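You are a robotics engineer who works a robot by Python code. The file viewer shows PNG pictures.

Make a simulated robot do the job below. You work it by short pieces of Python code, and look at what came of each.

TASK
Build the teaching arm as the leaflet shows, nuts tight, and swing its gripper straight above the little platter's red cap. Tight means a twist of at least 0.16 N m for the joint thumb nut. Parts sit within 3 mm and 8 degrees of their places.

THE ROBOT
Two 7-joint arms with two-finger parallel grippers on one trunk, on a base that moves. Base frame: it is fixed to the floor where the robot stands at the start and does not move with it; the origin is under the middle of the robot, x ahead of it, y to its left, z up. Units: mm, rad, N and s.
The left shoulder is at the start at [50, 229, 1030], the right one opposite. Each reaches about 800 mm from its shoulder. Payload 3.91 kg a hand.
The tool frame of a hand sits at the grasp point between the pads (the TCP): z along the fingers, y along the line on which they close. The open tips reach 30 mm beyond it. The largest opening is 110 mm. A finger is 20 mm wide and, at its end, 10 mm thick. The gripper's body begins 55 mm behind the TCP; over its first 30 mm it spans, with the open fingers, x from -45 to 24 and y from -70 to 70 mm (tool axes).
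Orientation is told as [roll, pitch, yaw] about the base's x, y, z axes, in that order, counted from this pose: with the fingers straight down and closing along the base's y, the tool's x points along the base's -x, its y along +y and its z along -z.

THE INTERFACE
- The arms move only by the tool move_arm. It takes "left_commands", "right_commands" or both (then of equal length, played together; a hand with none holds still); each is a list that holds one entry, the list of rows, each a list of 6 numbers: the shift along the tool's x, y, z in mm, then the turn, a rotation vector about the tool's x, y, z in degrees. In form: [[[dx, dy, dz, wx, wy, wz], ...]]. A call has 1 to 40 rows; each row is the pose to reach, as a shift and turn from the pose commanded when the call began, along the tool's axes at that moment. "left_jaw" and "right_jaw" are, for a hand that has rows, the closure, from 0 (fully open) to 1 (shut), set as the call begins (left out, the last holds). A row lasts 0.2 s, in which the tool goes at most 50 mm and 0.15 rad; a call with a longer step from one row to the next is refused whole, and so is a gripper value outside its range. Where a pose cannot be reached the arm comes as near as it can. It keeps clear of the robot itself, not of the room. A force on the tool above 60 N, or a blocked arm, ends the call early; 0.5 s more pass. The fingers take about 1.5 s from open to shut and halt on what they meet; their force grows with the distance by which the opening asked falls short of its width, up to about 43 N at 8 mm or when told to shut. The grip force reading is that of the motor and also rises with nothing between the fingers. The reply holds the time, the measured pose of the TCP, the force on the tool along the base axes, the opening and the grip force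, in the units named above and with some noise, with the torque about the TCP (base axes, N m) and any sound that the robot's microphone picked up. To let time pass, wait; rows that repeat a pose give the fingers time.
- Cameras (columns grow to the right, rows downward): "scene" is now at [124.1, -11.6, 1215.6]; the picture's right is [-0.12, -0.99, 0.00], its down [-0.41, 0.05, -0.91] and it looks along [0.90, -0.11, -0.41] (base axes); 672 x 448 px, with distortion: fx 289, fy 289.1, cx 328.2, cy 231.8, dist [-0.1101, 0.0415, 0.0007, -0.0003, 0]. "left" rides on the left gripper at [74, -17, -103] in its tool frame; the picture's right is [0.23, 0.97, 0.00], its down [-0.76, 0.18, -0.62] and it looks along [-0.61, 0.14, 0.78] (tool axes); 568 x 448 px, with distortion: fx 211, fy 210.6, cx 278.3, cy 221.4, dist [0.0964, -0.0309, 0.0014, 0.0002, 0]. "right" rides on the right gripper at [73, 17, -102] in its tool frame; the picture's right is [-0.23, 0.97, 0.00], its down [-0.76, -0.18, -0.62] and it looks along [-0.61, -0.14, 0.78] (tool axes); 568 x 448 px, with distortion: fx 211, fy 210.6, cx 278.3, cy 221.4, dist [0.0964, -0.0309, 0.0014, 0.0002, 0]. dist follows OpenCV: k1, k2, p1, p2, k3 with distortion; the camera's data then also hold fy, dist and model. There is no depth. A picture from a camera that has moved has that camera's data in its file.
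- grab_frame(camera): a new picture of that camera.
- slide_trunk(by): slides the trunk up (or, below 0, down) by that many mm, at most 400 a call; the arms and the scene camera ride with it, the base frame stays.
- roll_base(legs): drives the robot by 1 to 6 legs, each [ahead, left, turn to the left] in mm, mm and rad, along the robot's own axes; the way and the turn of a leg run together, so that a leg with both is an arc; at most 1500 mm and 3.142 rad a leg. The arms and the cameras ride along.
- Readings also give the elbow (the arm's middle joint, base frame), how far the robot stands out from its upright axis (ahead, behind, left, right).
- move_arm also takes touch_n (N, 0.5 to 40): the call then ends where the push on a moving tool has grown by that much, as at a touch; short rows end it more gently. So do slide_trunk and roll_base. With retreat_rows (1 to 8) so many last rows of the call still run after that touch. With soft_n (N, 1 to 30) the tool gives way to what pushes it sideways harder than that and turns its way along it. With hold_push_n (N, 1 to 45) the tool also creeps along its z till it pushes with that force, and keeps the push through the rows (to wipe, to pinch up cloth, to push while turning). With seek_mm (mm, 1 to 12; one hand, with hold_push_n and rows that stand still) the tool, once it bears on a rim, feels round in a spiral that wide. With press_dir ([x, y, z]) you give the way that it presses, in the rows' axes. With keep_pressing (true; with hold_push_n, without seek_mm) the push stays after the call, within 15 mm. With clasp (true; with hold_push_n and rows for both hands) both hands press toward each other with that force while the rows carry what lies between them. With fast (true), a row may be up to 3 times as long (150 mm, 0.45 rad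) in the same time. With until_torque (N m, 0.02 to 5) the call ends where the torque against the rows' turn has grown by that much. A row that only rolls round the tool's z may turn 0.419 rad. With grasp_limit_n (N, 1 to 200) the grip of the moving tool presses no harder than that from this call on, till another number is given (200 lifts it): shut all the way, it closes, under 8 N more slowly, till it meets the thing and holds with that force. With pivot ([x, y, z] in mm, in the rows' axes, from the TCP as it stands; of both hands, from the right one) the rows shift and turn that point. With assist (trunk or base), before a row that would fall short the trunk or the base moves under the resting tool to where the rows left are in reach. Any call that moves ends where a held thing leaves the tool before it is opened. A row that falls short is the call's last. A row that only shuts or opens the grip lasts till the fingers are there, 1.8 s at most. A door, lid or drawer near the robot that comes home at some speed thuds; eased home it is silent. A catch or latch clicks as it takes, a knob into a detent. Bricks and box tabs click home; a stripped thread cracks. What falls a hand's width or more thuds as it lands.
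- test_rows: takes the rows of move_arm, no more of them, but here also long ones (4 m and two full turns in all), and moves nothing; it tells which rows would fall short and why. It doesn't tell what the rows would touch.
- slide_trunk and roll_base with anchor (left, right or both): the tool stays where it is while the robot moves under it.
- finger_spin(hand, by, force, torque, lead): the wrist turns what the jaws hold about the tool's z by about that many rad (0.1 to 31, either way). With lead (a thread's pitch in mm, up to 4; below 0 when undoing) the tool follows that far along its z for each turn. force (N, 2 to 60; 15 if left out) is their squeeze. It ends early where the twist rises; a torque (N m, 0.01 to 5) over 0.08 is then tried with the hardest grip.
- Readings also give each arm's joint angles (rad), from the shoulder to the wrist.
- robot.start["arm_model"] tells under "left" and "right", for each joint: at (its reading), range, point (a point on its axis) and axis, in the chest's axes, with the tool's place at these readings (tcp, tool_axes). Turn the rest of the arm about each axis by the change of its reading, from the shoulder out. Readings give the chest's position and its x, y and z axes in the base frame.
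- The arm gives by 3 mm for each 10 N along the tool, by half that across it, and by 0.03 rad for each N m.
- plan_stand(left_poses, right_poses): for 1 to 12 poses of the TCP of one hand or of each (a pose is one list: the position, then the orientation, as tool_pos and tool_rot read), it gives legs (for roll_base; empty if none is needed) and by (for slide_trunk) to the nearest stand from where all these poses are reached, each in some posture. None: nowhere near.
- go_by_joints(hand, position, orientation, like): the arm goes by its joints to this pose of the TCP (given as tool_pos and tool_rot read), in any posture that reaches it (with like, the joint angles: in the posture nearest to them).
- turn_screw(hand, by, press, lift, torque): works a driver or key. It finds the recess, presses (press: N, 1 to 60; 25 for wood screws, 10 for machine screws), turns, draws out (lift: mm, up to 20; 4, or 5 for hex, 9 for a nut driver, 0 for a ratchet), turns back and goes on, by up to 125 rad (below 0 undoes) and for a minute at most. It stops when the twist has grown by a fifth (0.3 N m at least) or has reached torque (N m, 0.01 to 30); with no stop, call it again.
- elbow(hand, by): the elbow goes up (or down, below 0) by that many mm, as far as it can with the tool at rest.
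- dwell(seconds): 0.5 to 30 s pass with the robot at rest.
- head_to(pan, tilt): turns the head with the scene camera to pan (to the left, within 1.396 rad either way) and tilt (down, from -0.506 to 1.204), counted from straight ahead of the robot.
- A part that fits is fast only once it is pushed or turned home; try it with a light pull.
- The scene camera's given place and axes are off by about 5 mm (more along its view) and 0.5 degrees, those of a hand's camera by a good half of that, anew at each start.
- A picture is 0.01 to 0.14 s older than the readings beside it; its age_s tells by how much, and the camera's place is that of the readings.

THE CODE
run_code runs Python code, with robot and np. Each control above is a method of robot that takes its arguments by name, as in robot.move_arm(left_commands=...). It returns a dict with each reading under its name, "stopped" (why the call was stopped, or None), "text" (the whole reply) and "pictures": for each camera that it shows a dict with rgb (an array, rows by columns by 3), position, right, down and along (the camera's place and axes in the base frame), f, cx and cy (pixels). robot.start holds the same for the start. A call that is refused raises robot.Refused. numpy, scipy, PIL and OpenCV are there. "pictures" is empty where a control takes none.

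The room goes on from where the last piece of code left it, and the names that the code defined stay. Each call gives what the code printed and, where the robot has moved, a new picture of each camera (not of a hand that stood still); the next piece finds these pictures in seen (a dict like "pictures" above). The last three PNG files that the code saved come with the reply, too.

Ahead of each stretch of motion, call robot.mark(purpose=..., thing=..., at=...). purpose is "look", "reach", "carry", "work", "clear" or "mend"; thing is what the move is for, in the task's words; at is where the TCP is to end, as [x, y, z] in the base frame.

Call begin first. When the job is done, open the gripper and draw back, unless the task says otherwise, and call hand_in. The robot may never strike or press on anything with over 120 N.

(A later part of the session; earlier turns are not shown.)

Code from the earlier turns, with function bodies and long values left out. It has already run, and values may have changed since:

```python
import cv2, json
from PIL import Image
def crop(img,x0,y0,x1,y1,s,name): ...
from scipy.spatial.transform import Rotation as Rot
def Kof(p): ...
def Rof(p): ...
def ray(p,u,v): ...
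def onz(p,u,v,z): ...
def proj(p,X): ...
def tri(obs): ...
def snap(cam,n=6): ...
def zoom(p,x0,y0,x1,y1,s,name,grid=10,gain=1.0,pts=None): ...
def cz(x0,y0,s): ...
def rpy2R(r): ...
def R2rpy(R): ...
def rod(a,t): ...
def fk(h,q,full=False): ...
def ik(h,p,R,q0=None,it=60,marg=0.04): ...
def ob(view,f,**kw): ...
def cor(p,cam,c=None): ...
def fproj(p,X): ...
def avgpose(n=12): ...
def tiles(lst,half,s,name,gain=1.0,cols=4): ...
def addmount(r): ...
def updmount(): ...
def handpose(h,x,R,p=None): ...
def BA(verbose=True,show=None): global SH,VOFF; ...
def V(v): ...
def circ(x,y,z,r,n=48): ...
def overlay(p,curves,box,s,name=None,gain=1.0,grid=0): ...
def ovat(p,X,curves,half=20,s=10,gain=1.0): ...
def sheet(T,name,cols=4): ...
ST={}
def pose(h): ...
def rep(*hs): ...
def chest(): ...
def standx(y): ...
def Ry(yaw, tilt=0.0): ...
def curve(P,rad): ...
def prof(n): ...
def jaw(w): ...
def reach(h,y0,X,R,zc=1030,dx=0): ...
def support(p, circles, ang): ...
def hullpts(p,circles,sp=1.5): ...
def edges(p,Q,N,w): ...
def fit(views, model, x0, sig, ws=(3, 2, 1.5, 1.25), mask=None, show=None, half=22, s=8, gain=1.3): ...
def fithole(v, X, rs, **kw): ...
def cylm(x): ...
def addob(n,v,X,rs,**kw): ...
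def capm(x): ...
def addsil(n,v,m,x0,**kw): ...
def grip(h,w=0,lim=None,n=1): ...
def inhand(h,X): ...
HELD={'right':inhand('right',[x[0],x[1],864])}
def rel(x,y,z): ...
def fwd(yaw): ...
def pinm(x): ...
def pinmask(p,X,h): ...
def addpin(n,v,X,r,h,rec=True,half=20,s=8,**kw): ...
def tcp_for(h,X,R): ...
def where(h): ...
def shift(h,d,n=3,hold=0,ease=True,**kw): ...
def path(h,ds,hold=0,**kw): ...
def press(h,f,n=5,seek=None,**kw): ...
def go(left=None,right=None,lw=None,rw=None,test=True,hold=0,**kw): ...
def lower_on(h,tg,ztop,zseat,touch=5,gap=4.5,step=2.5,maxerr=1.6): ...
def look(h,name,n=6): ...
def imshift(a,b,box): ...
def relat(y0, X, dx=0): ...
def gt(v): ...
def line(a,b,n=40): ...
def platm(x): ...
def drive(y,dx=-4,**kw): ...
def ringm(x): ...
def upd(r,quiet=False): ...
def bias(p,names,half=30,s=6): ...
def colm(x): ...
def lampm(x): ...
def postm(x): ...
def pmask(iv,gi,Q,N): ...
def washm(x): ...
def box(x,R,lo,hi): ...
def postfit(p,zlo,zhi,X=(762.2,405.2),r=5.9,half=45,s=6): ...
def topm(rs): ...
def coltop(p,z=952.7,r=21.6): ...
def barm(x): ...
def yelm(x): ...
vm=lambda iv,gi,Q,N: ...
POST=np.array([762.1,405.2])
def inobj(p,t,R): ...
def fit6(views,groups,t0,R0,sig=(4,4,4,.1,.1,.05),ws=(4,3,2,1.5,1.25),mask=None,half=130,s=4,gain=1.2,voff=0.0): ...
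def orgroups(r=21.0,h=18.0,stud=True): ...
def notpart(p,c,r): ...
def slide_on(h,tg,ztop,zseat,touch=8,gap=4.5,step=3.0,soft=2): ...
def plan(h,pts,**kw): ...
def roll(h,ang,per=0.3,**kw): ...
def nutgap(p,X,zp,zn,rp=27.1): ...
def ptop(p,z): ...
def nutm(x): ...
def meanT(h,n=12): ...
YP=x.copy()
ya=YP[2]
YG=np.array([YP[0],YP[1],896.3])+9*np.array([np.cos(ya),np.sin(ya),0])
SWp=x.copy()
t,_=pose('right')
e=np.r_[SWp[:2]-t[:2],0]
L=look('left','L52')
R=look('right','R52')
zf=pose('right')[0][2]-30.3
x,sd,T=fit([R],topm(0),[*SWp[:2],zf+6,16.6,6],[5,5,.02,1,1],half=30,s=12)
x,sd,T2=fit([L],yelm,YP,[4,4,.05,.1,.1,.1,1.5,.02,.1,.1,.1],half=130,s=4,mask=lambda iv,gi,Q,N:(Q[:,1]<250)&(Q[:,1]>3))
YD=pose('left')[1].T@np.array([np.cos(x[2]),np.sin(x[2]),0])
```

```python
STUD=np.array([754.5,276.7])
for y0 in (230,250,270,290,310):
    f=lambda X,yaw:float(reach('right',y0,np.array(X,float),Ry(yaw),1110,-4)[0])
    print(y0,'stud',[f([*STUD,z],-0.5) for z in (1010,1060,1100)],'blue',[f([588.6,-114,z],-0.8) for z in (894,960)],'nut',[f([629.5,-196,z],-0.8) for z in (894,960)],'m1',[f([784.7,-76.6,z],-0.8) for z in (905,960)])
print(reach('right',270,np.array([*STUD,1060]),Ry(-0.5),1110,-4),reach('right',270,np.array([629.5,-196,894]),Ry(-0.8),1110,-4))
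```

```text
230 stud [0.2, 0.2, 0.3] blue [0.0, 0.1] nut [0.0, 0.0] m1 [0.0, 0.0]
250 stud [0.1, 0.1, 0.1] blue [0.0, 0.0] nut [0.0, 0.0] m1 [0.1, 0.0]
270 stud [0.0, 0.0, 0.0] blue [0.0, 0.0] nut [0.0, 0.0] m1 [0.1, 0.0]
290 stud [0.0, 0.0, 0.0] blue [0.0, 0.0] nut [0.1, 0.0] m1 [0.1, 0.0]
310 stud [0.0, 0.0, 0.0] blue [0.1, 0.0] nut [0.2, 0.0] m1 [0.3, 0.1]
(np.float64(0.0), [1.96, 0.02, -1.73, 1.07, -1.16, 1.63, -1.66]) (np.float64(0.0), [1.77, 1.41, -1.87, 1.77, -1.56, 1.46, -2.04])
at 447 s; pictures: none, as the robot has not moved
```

```python
robot.mark(purpose='carry',thing='steel washer to the stud of the orange link',at=[754.5,276.7,1088])
pr=relat(270,[*STUD,1088],-4);pl=relat(270,[680,500,1100],-4);xl,_=pose('left');xr,_=pose('right')
go(left=dict(pts=[[xl[0],xl[1],1000],[pl[0],xl[1]+90,1105],pl],R=Ry(-0.05),rad=60,step=42),
   right=dict(pts=[[xr[0],xr[1],1000],[720,-250,1088],pr],R=Ry(-0.05),rad=70,step=42,turn=(0.12,0.95)))
drive(270);rep();print(where('right').round(1))
```

```text
L [673.9, 383.6, 1097.6] [0.003, 0.001, -0.047] F [-0.5, 0.2, -1.7] T [0.04, 0.0, 0.0] w 37.6 g 25.1 q [2.05, 0.91, -1.59, 1.76, -1.21, 1.86, -2.24] t 451.5
R [751.2, 159.3, 1088.7] [0.002, 0.005, -0.054] F [-0.2, 0.9, -0.4] T [0.01, -0.01, -0.01] w 32.7 g 25.3 q [1.91, 0.0, -1.52, 0.98, -1.31, 1.8, -2.11] t 451.5
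    left part at [ 682.9  383.8 1064.7]
    right part at [ 750.6  159.  1058.4]
base [245.2, 271.4, 1104.3] [0.9992, -0.0397, 0.0]
L [678.5, 503.3, 1098.1] [0.0, 0.002, -0.045] F [0.2, -0.1, -0.4] T [-0.03, 0.01, 0.03] w 37.6 g 25.3 q [2.05, 0.91, -1.59, 1.76, -1.21, 1.86, -2.24] t 453.1
R [757.5, 279.3, 1088.0] [-0.001, 0.004, -0.057] F [-0.9, 0.4, 0.0] T [-0.01, 0.03, 0.0] w 32.7 g 25.5 q [1.91, 0.0, -1.52, 0.98, -1.31, 1.8, -2.11] t 453.1
[ 757.   278.9 1057.7]
at 453 s; pictures: scene, right, left
```

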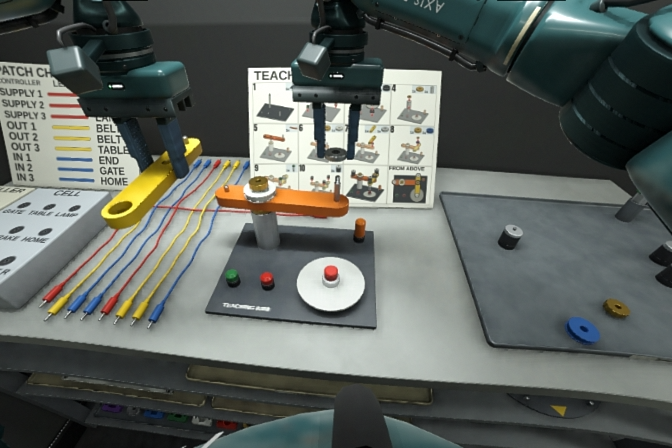

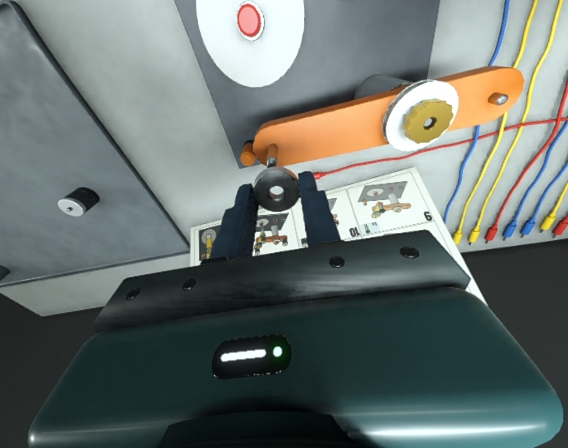

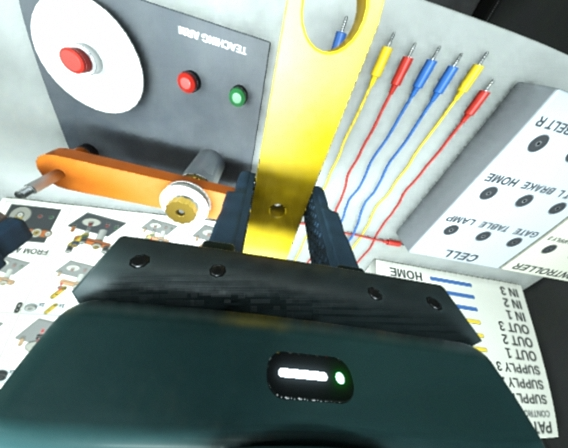

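```python
R=look('right','R53');L=look('left','L53');S=look('scene','S53')
Rz=lambda a:Rot.from_euler('z',a).as_matrix()
OR0=Rz(-1.635)@Rot.from_euler('y',0.02).as_matrix()
out={}
for n,p,hf,s in (('R',R,150,4),('L',L,120,4),('S',S,80,6)):
    t,Ro,sd,T,_=fit6([p],orgroups(),np.array([*POST,963.5]),OR0,sig=(3,3,1.0,.02,.02,.05),half=hf,s=s)
    print(n,'post',t.round(1),'dir',np.arctan2(Ro[1,0],Ro[0,0]).round(3),'axis',Ro[:,2].round(3),'stud base',(t+Ro@[128.7,0,18]).round(1),'tip',(t+Ro@[128.7,0,63]).round(1),sd.round(2));out[n]=(t,Ro,T[0])
Image.fromarray(out['R'][2]).save('a.png');Image.fromarray(out['S'][2]).save('b.png')
Image.fromarray(np.hstack([overlay(R,[],(240,120,320,220),9,gain=1.3),overlay(L,[],(0,130,100,230),9,gain=1.1)])).save('c.png')
```

```text
R post [762.4 404.4 964.6] dir -1.644 axis [-0.007 -0.015  1.   ] stud base [752.9 275.8 980.6] tip [ 752.6  275.1 1025.5] [0.12 0.15 0.26 0.01 0.   0.  ]
L post [759.9 402.2 963.8] dir -1.607 axis [ 0.011 -0.045  0.999] stud base [755.4 272.9 976. ] tip [ 755.9  270.9 1021. ] [0.42 0.49 0.7  0.01 0.01 0.  ]
S post [761.1 405.  964.2] dir -1.625 axis [-0.011 -0.024  1.   ] stud base [753.9 276.1 979. ] tip [ 753.4  275.  1024. ] [0.31 0.86 0.59 0.01 0.01 0.01]
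at 453 s; pictures: a.png, b.png, c.png
```

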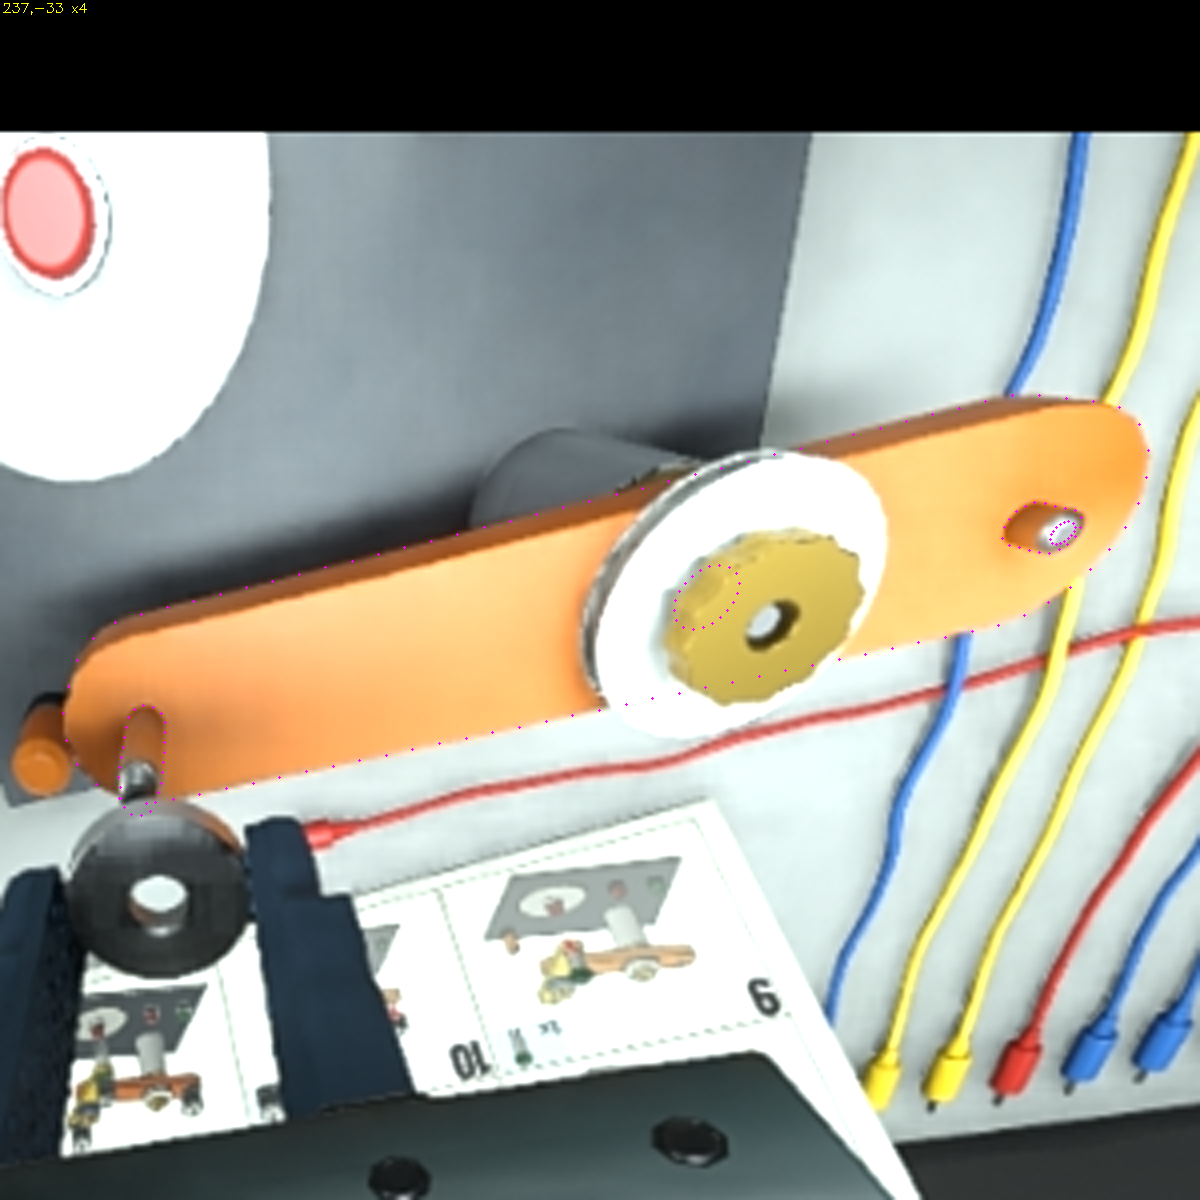

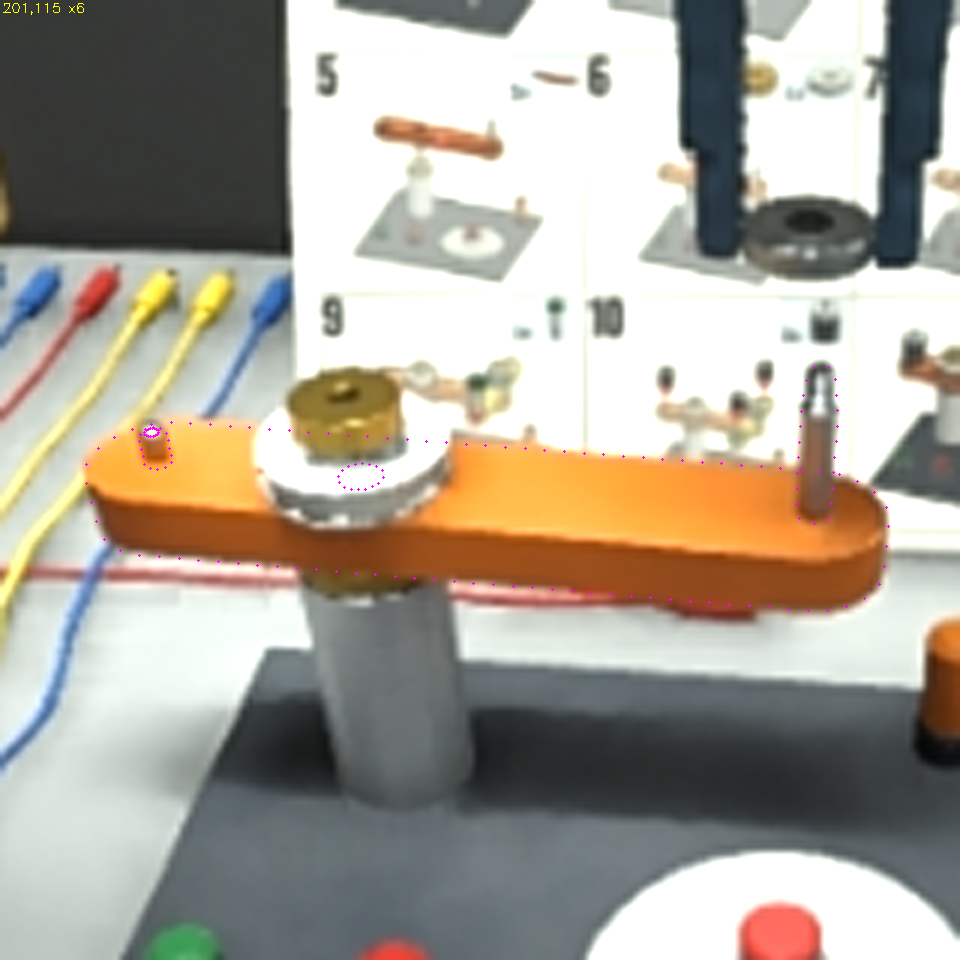

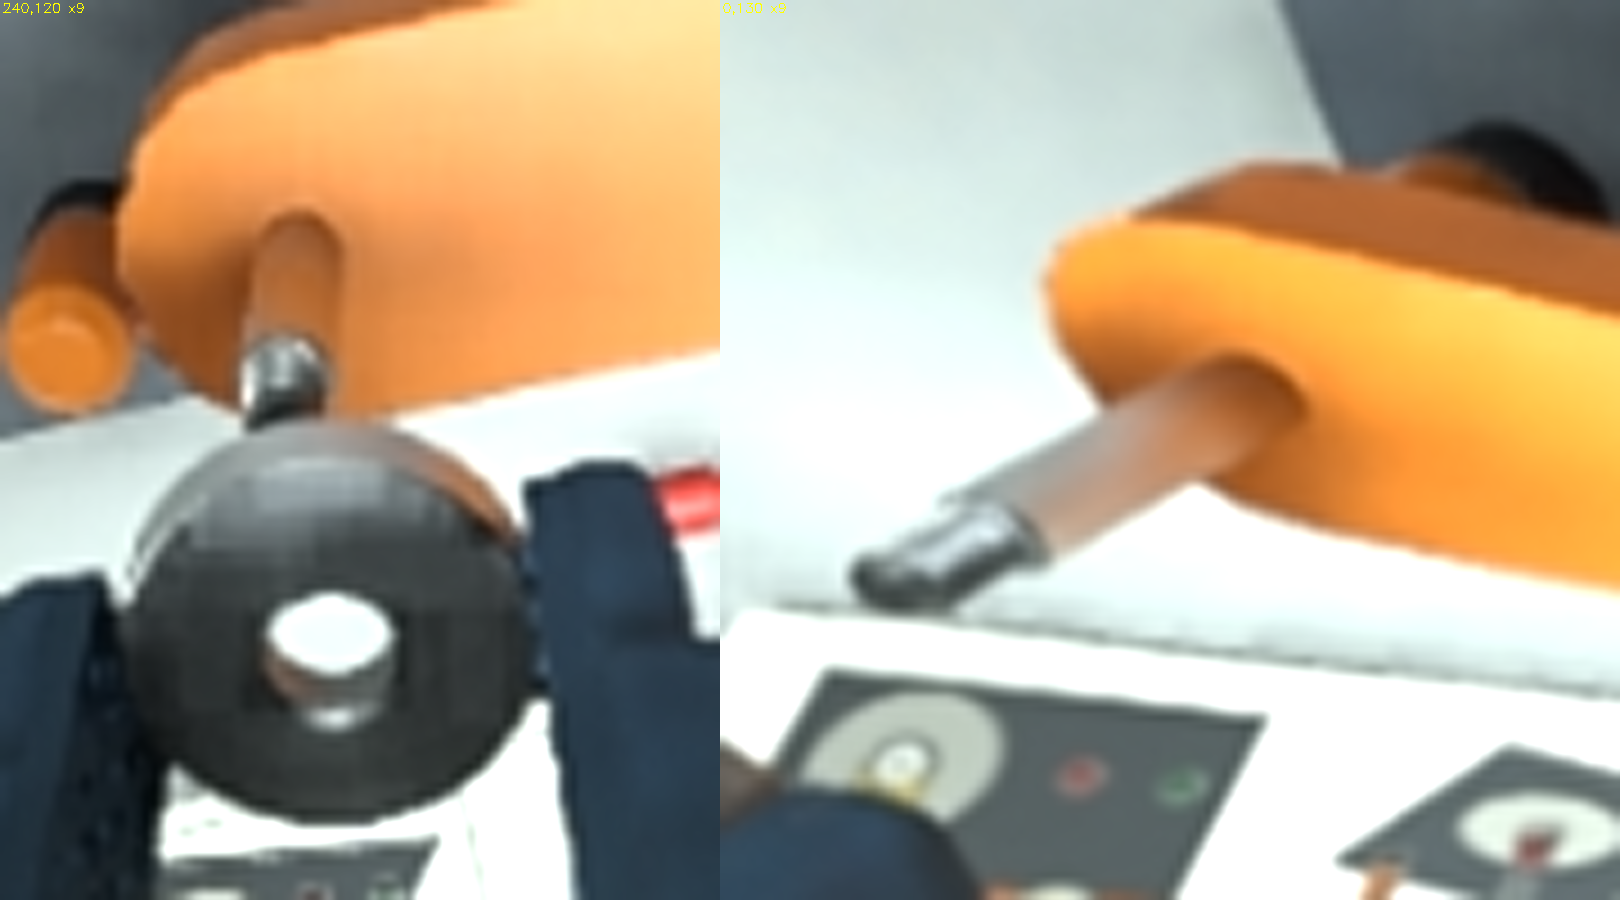

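```python
robot.mark(purpose='carry',thing='steel washer onto the stud',at=[753.3,275.9,1011])
slide_on('right',(752.9,275.4),1025.5,980.6,touch=5,step=3.5)
R=look('right','R54');S=look('scene','S54')
Image.fromarray(np.hstack([overlay(R,[],(220,130,340,250),7,gain=1.2),overlay(S,[],(300,150,384,234),10,gain=1.2)])).save('c.png')
```

```text
R [752.6, 274.0, 1060.3] [0.003, 0.001, -0.055] F [-0.7, 0.4, -0.6] T [-0.01, 0.02, 0.03] w 32.7 g 25.7 q [1.86, 0.04, -1.53, 1.08, -1.33, 1.75, -2.06] t 454.3
   part at [ 752.2  273.7 1030. ]
err [0.7 1.7 0. ]
!! stopped in row 8 (right hand): the force on the tool changed by as much as was asked; the commanded pose now lies on the row's line, as far along as the tool got []
R [754.3, 274.9, 1043.7] [0.003, 0.002, -0.056] F [1.0, -0.4, 1.0] T [-0.03, 0.03, -0.02] w 32.7 g 25.4 q [1.83, 0.05, -1.55, 1.1, -1.35, 1.72, -2.06] t 456.3
   part at [ 753.8  274.6 1013.4]
at 456 s; pictures: scene, right, c.png
```

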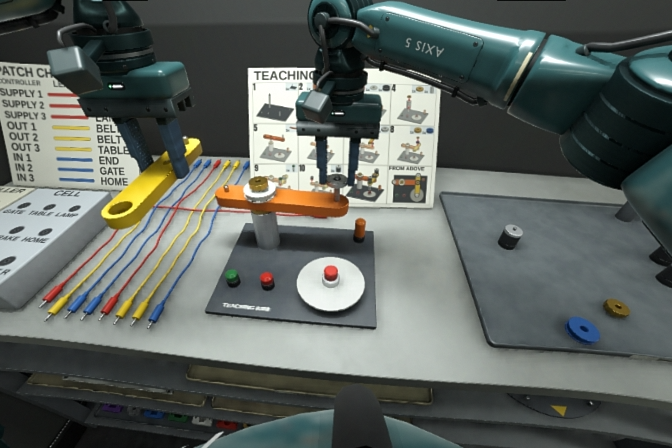

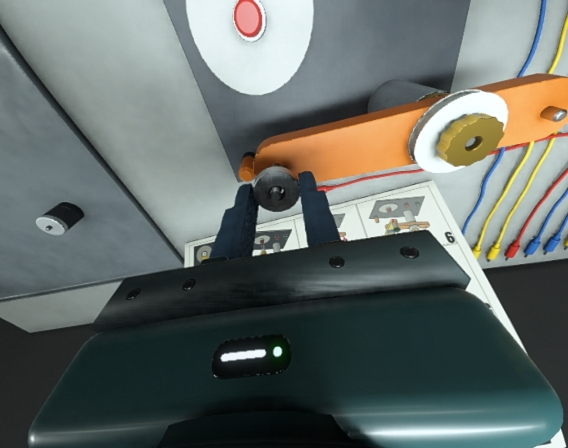

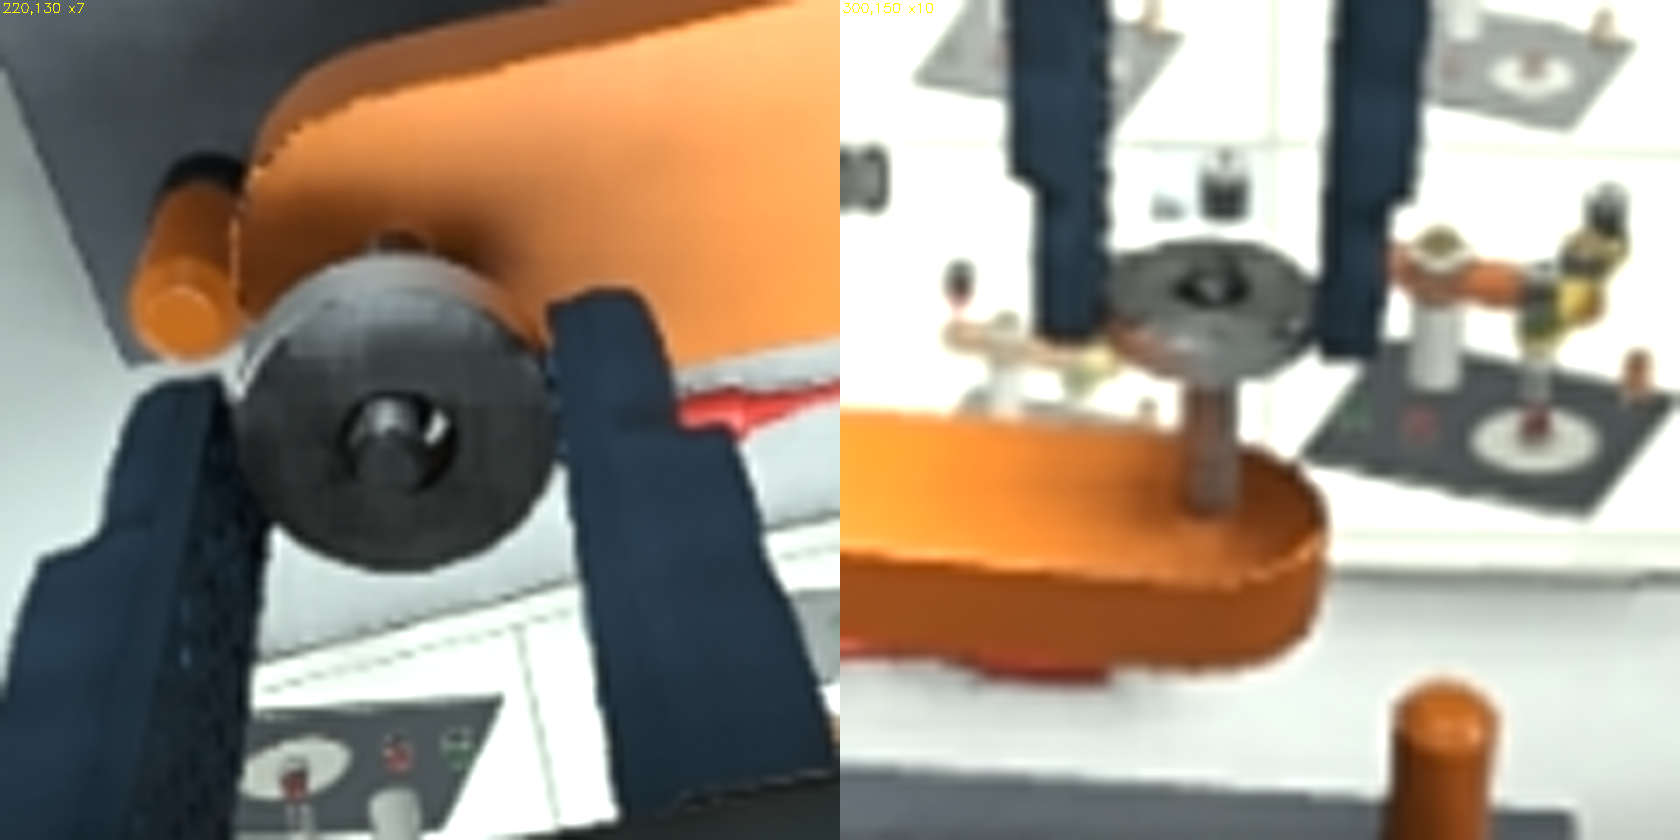

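```python
def orfit(p,z=963.8,hf=150,s=4,mask=None,stud=False,sig=(3,3,1.0,.02,.02,.05)):
    t,Ro,sd,T,_=fit6([p],orgroups(stud=stud),np.array([*POST,z]),OR0,sig=sig,half=hf,s=s,mask=mask)
    print('post',t.round(1),'dir',np.arctan2(Ro[1,0],Ro[0,0]).round(3),'axis',Ro[:,2].round(3),'stud base',(t+Ro@[128.7,0,18]).round(1),'shoulder',(t+Ro@[128.7,0,51]).round(1),'tip',(t+Ro@[128.7,0,63]).round(1),sd.round(2));return t,Ro,T[0]
t,Ro,T=orfit(R,hf=190,s=3)
x,sd,T2=fit([R],topm(0),[*where('right')[:2],where('right')[2]+6,16.9,6.1],[5,5,.02,.1,.1],half=30,s=12);print('washer',x.round(1))
x2,sd,T3=fit([R],topm(0),[753,275,1024.5,3.3],[3,3,.02,.5],half=12,s=30,gain=2.0);print('tip',x2.round(1))
Image.fromarray(T).save('a.png');Image.fromarray(np.hstack([T2[0],T3[0]])).save('b.png')
```

```text
post [761.6 404.9 964.9] dir -1.648 axis [ 0.004 -0.014  1.   ] stud base [751.8 276.3 981.2] shoulder [ 751.9  275.9 1014.2] tip [ 752.   275.7 1026.2] [0.25 0.18 0.32 0.01 0.   0.  ]
washer [ 753.7  274.8 1019.4   16.8    6. ]
tip [ 752.6  274.6 1024.5    3.6]
at 456 s; pictures: a.png, b.png
```

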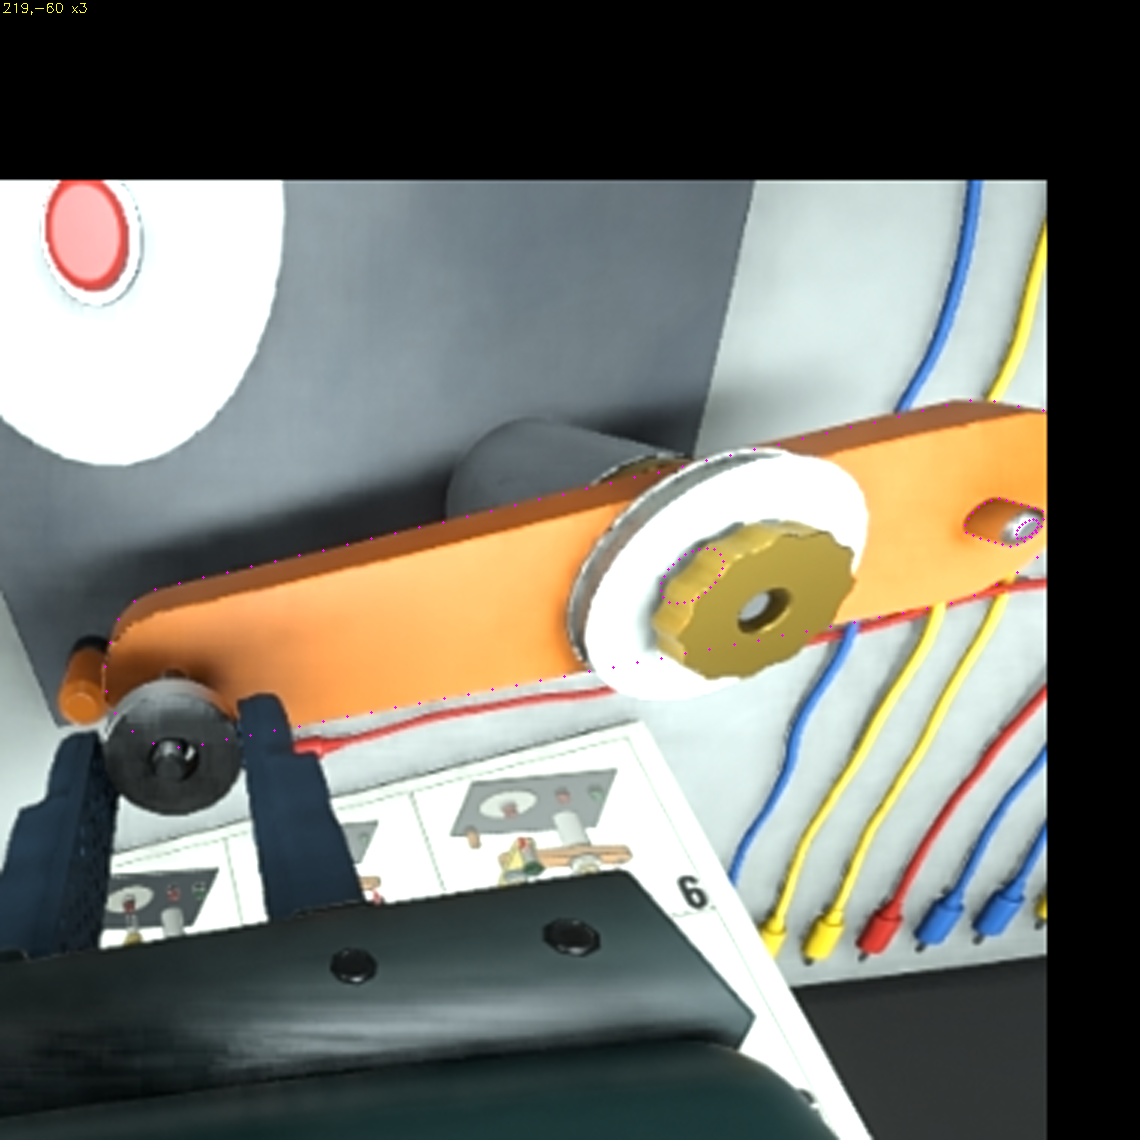

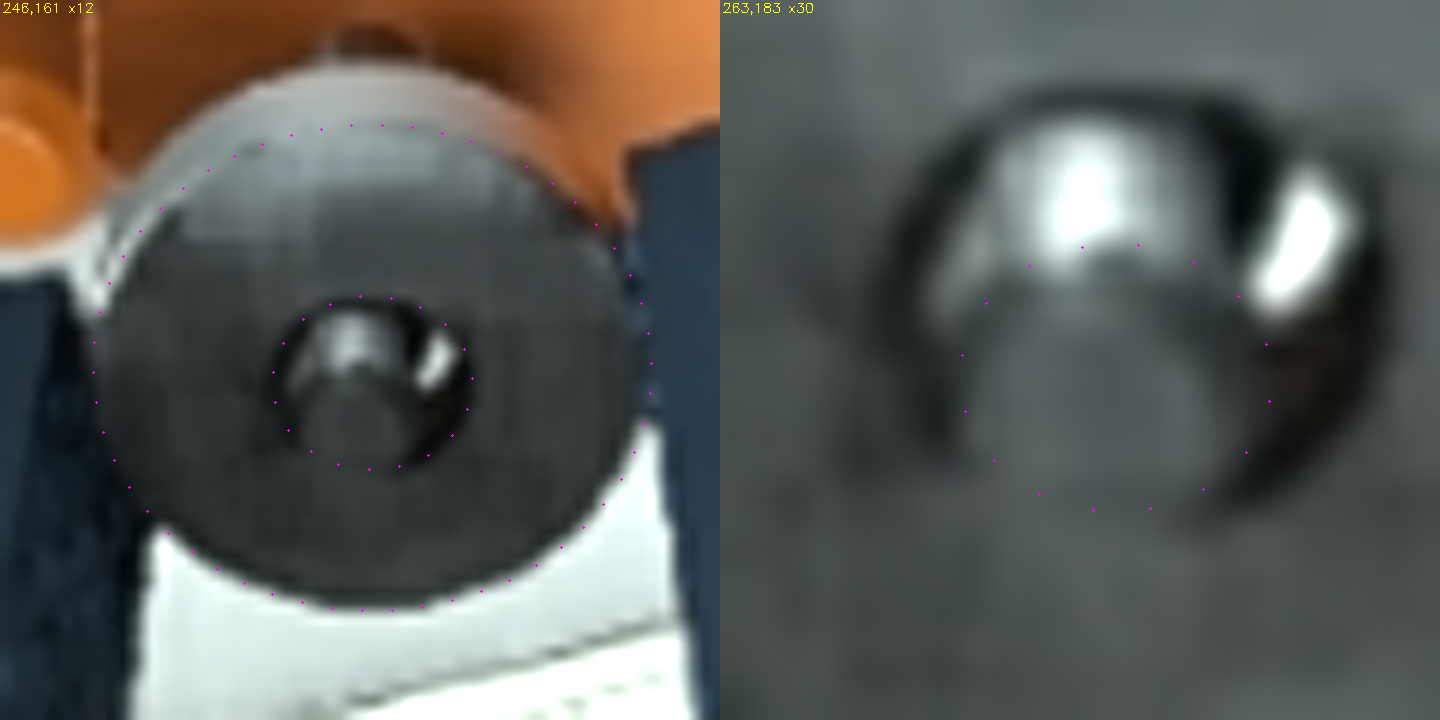

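```python
e=np.array([-1.5,0,0]);ds=[e*.7+[0,0,.4],e+[0,0,0]]+[e+[0,0.02*z,-z] for z in np.arange(2,38,3.5)]
path('right',ds,touch_n=6,soft_n=2)
R=look('right','R55');S=look('scene','S55')
Image.fromarray(np.hstack([overlay(R,[],(220,130,340,250),7,gain=1.2),overlay(S,[],(300,150,384,234),10,gain=1.2)])).save('c.png')
```

```text
!! stopped in row 13 (right hand): the force on the tool changed by as much as was asked; the commanded pose now lies on the row's line, as far along as the tool got []
R [752.3, 275.8, 1010.3] [0.004, 0.002, -0.054] F [-0.6, -2.0, 1.2] T [-0.04, 0.03, 0.03] w 32.7 g 25.3 q [1.78, 0.07, -1.57, 1.16, -1.38, 1.67, -2.03] t 459.6
   part at [751.8 275.5 980. ]
at 460 s; pictures: scene, right, c.png
```

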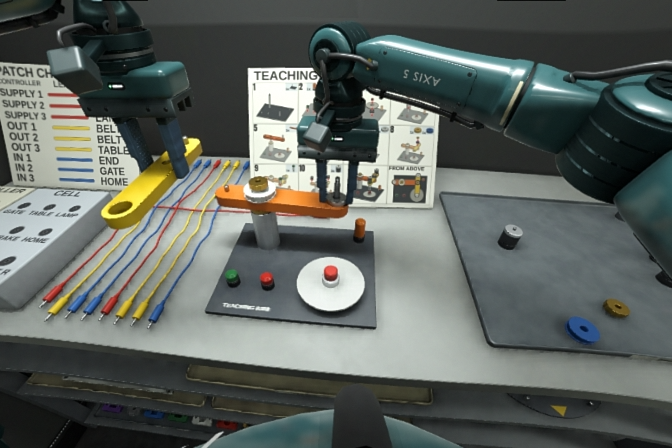

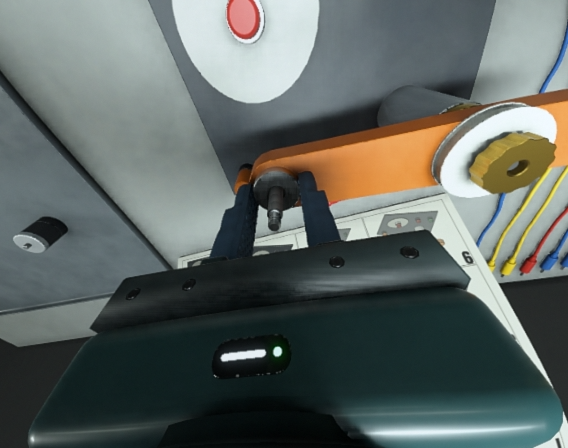

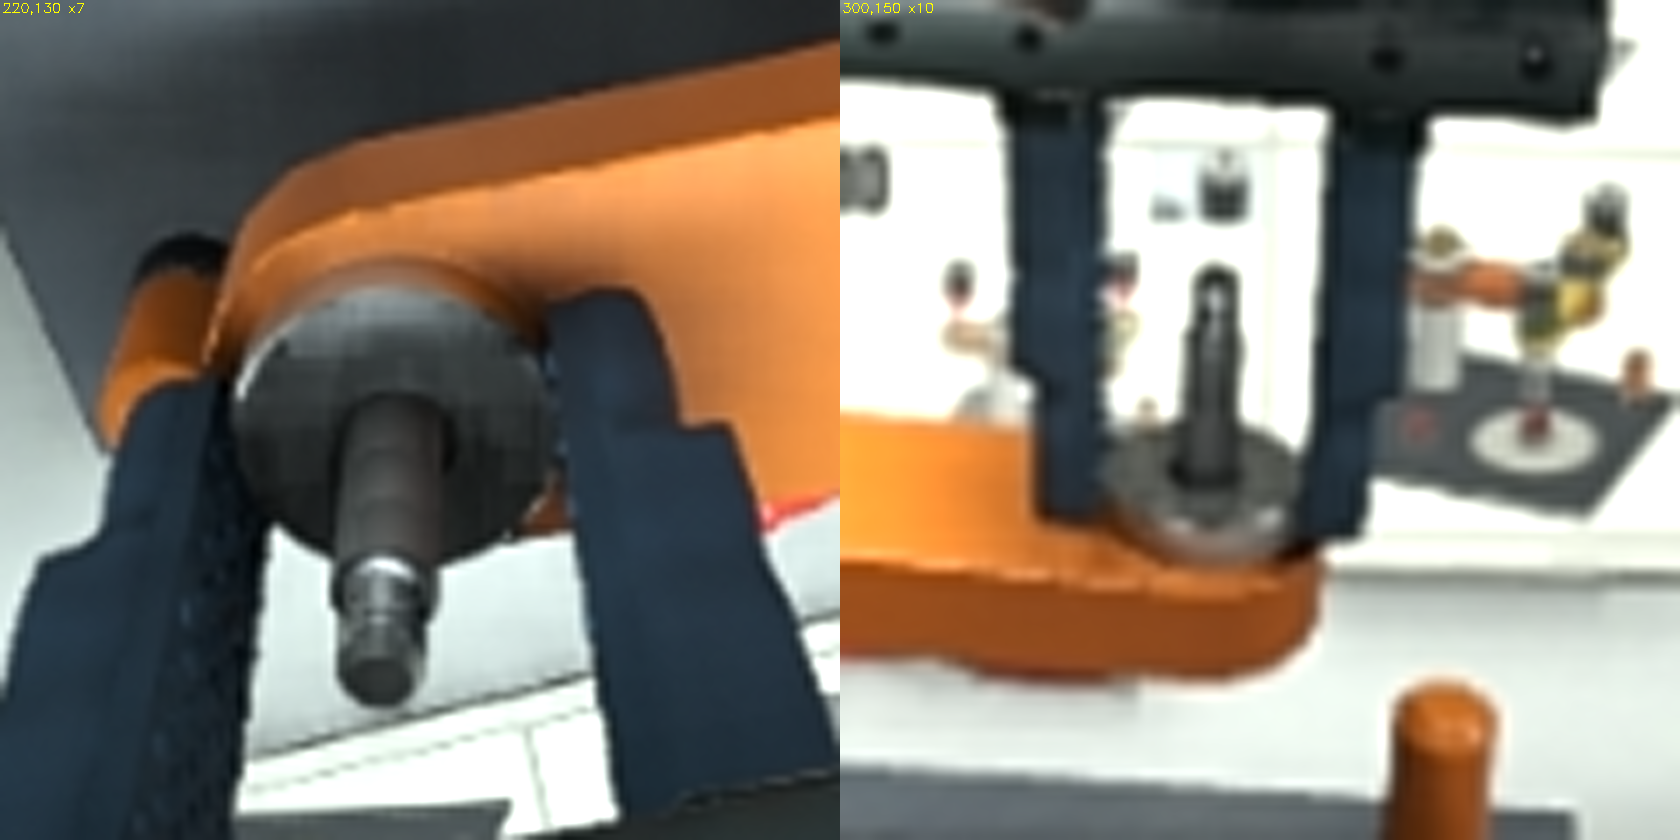

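```python
robot.mark(purpose='clear',thing='steel washer',at=[752.3,275.8,1080])
grip('right',46);HELD['right']=None
xr,_=pose('right');Rl=Ry(-0.033);pl=tcp_for('left',[753,275.5+27,1058],Rl);print(pl)
robot.mark(purpose='carry',thing='yellow link to the stud',at=[float(v) for v in pl])
go(right=dict(pts=[[xr[0],xr[1],1090],[640,-20,1080],[588.6,-114,1000],[588.6,-114,945]],R=Ry(-0.6),rad=35,step=42,turn=(0.2,0.9)),
   left=dict(pts=[[745,400,1098],pl],R=Rl,step=28,delay=7),rw=56)
```

```text
R [752.3, 275.8, 1010.4] [0.004, 0.002, -0.054] F [0.4, 0.2, 1.0] T [0.0, 0.0, -0.01] w 46.5 g 0.1 q [1.78, 0.07, -1.57, 1.16, -1.38, 1.66, -2.03] t 460.1
[ 743.94440733  302.30737433 1090.9158372 ]
L [743.6, 301.8, 1091.3] [0.004, -0.004, -0.038] F [0.0, -0.1, -0.2] T [-0.01, -0.03, 0.0] w 37.6 g 25.3 q [1.97, 0.28, -1.6, 1.29, -1.23, 1.75, -2.1] t 464.2
R [591.1, -114.9, 945.9] [0.0, 0.001, -0.598] F [-0.5, -0.9, 0.1] T [0.03, 0.01, -0.02] w 56.0 g 0.1 q [1.76, 1.44, -1.66, 2.08, -1.5, 1.64, -1.94] t 464.2
    left part at [ 752.8  302.1 1058.4]
at 464 s; pictures: scene, right, left
```

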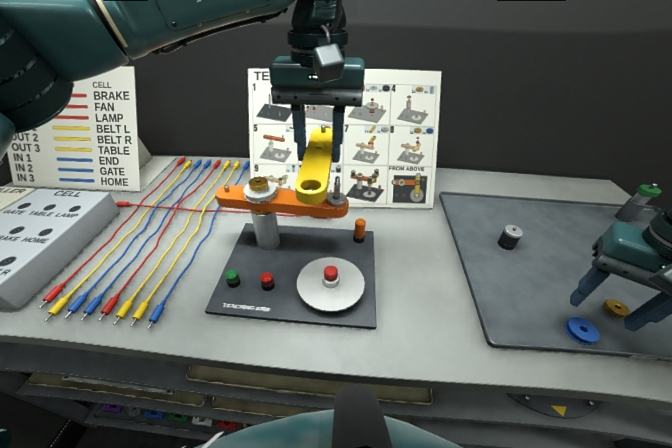

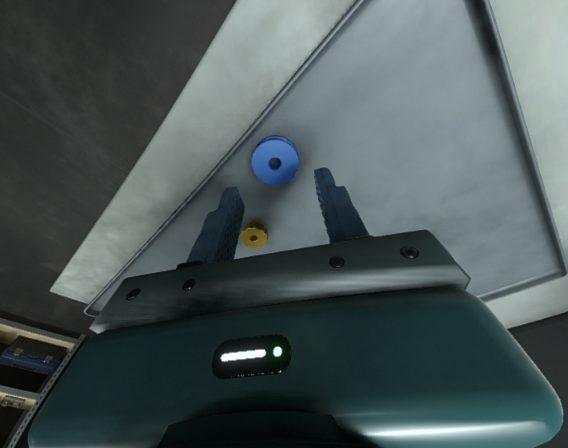

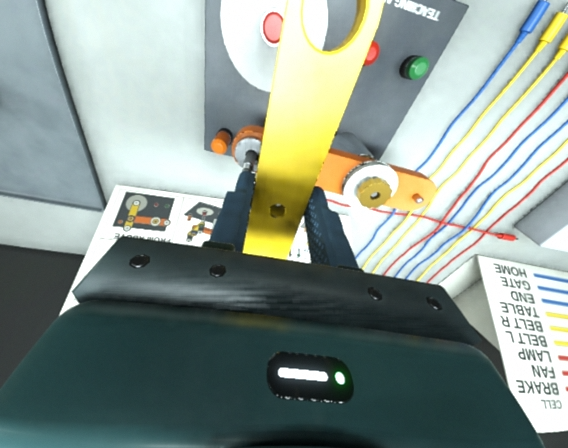

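```python
R=look('right','R56');L=look('left','L56');S=look('scene','S56')
Image.fromarray(np.hstack([overlay(L,[circ(752.5,275.5,986.3,16.8),circ(752.5,275.2,1013.5,4.9,16),circ(752.5,275,1025,3.3,12)],(220,115,290,185),12,gain=1.0),overlay(S,[circ(752.5,275.5,986.3,16.8),circ(752.5,275.2,1013.5,4.9,16),circ(752.5,275,1025,3.3,12)],(285,115,369,220),8,gain=1.1)[:840]])).save('c.png')
def occl(p,poly):
    return lambda iv,gi,Q,N:np.array([cv2.pointPolygonTest(np.array(poly,np.float32),(float(a),float(b)),False)<0 for a,b in Q])
YOCC=[(283,0),(390,0),(325,186),(365,272),(205,250),(236,168),(254,168)]
t,Ro,T=orfit(L,hf=115,s=5,mask=occl(L,YOCC),stud=True);Image.fromarray(T).save('a.png')
def yelgroups(): return yelm([0,0,0,100,58.9,19.1,0,14,5.3,100.2,12.3])
Rl=pose('left')[1];Ry0=Rl@np.array([YD/np.linalg.norm(YD),np.cross([0,0,-1.],YD)/np.linalg.norm(np.cross([0,0,-1.],YD)),np.cross(YD,np.cross([0,0,-1.],YD))]).T
for n,p,hf,s,m in (('L',L,130,3,lambda iv,gi,Q,N:(Q[:,1]<248)&(Q[:,1]>3)),('S',S,48,10,None)):
    ty,Ryy,sd,T,_=fit6([p],yelgroups(),where('left'),Ry0,sig=(2,2,1,.03,.05,.03),half=hf,s=s,mask=m);print(n,ty.round(1),'axis',Ryy[:,2].round(3),'dir',np.arctan2(Ryy[1,0],Ryy[0,0]).round(3),inhand('left',ty).round(1),sd.round(2))
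Image.fromarray(T[0]).save('b.png')
t,Ro,T=orfit(S,hf=80,s=5,stud=True,mask=occl(S,[(296,170),(330,170),(330,205),(296,205)]))
```

```text
post [763.7 404.  963.5] dir -1.63 axis [-0.01  -0.043  0.999] stud base [755.8 274.9 975.9] shoulder [ 755.5  273.5 1008.8] tip [ 755.4  272.9 1020.8] [0.19 0.27 0.36 0.01 0.   0.  ]
L [ 752.9  301.9 1059.1] axis [-0.005 -0.017  1.   ] dir 3.105 [-9.1  0.4 32.3] [0.11 0.37 0.29 0.03 0.01 0.  ]
S [ 753.   302.3 1058.5] axis [-0.003  0.009  1.   ] dir 3.113 [-9.3  0.7 32.8] [1.2  0.29 0.62 0.02 0.   0.  ]
post [761.1 404.1 963.9] dir -1.646 axis [-0.013 -0.029  0.999] stud base [751.2 275.3 978. ] shoulder [ 750.8  274.3 1011. ] tip [ 750.6  274.  1023. ] [0.35 0.9  0.64 0.01 0.01 0.01]
at 464 s; pictures: c.png, a.png, b.png
```

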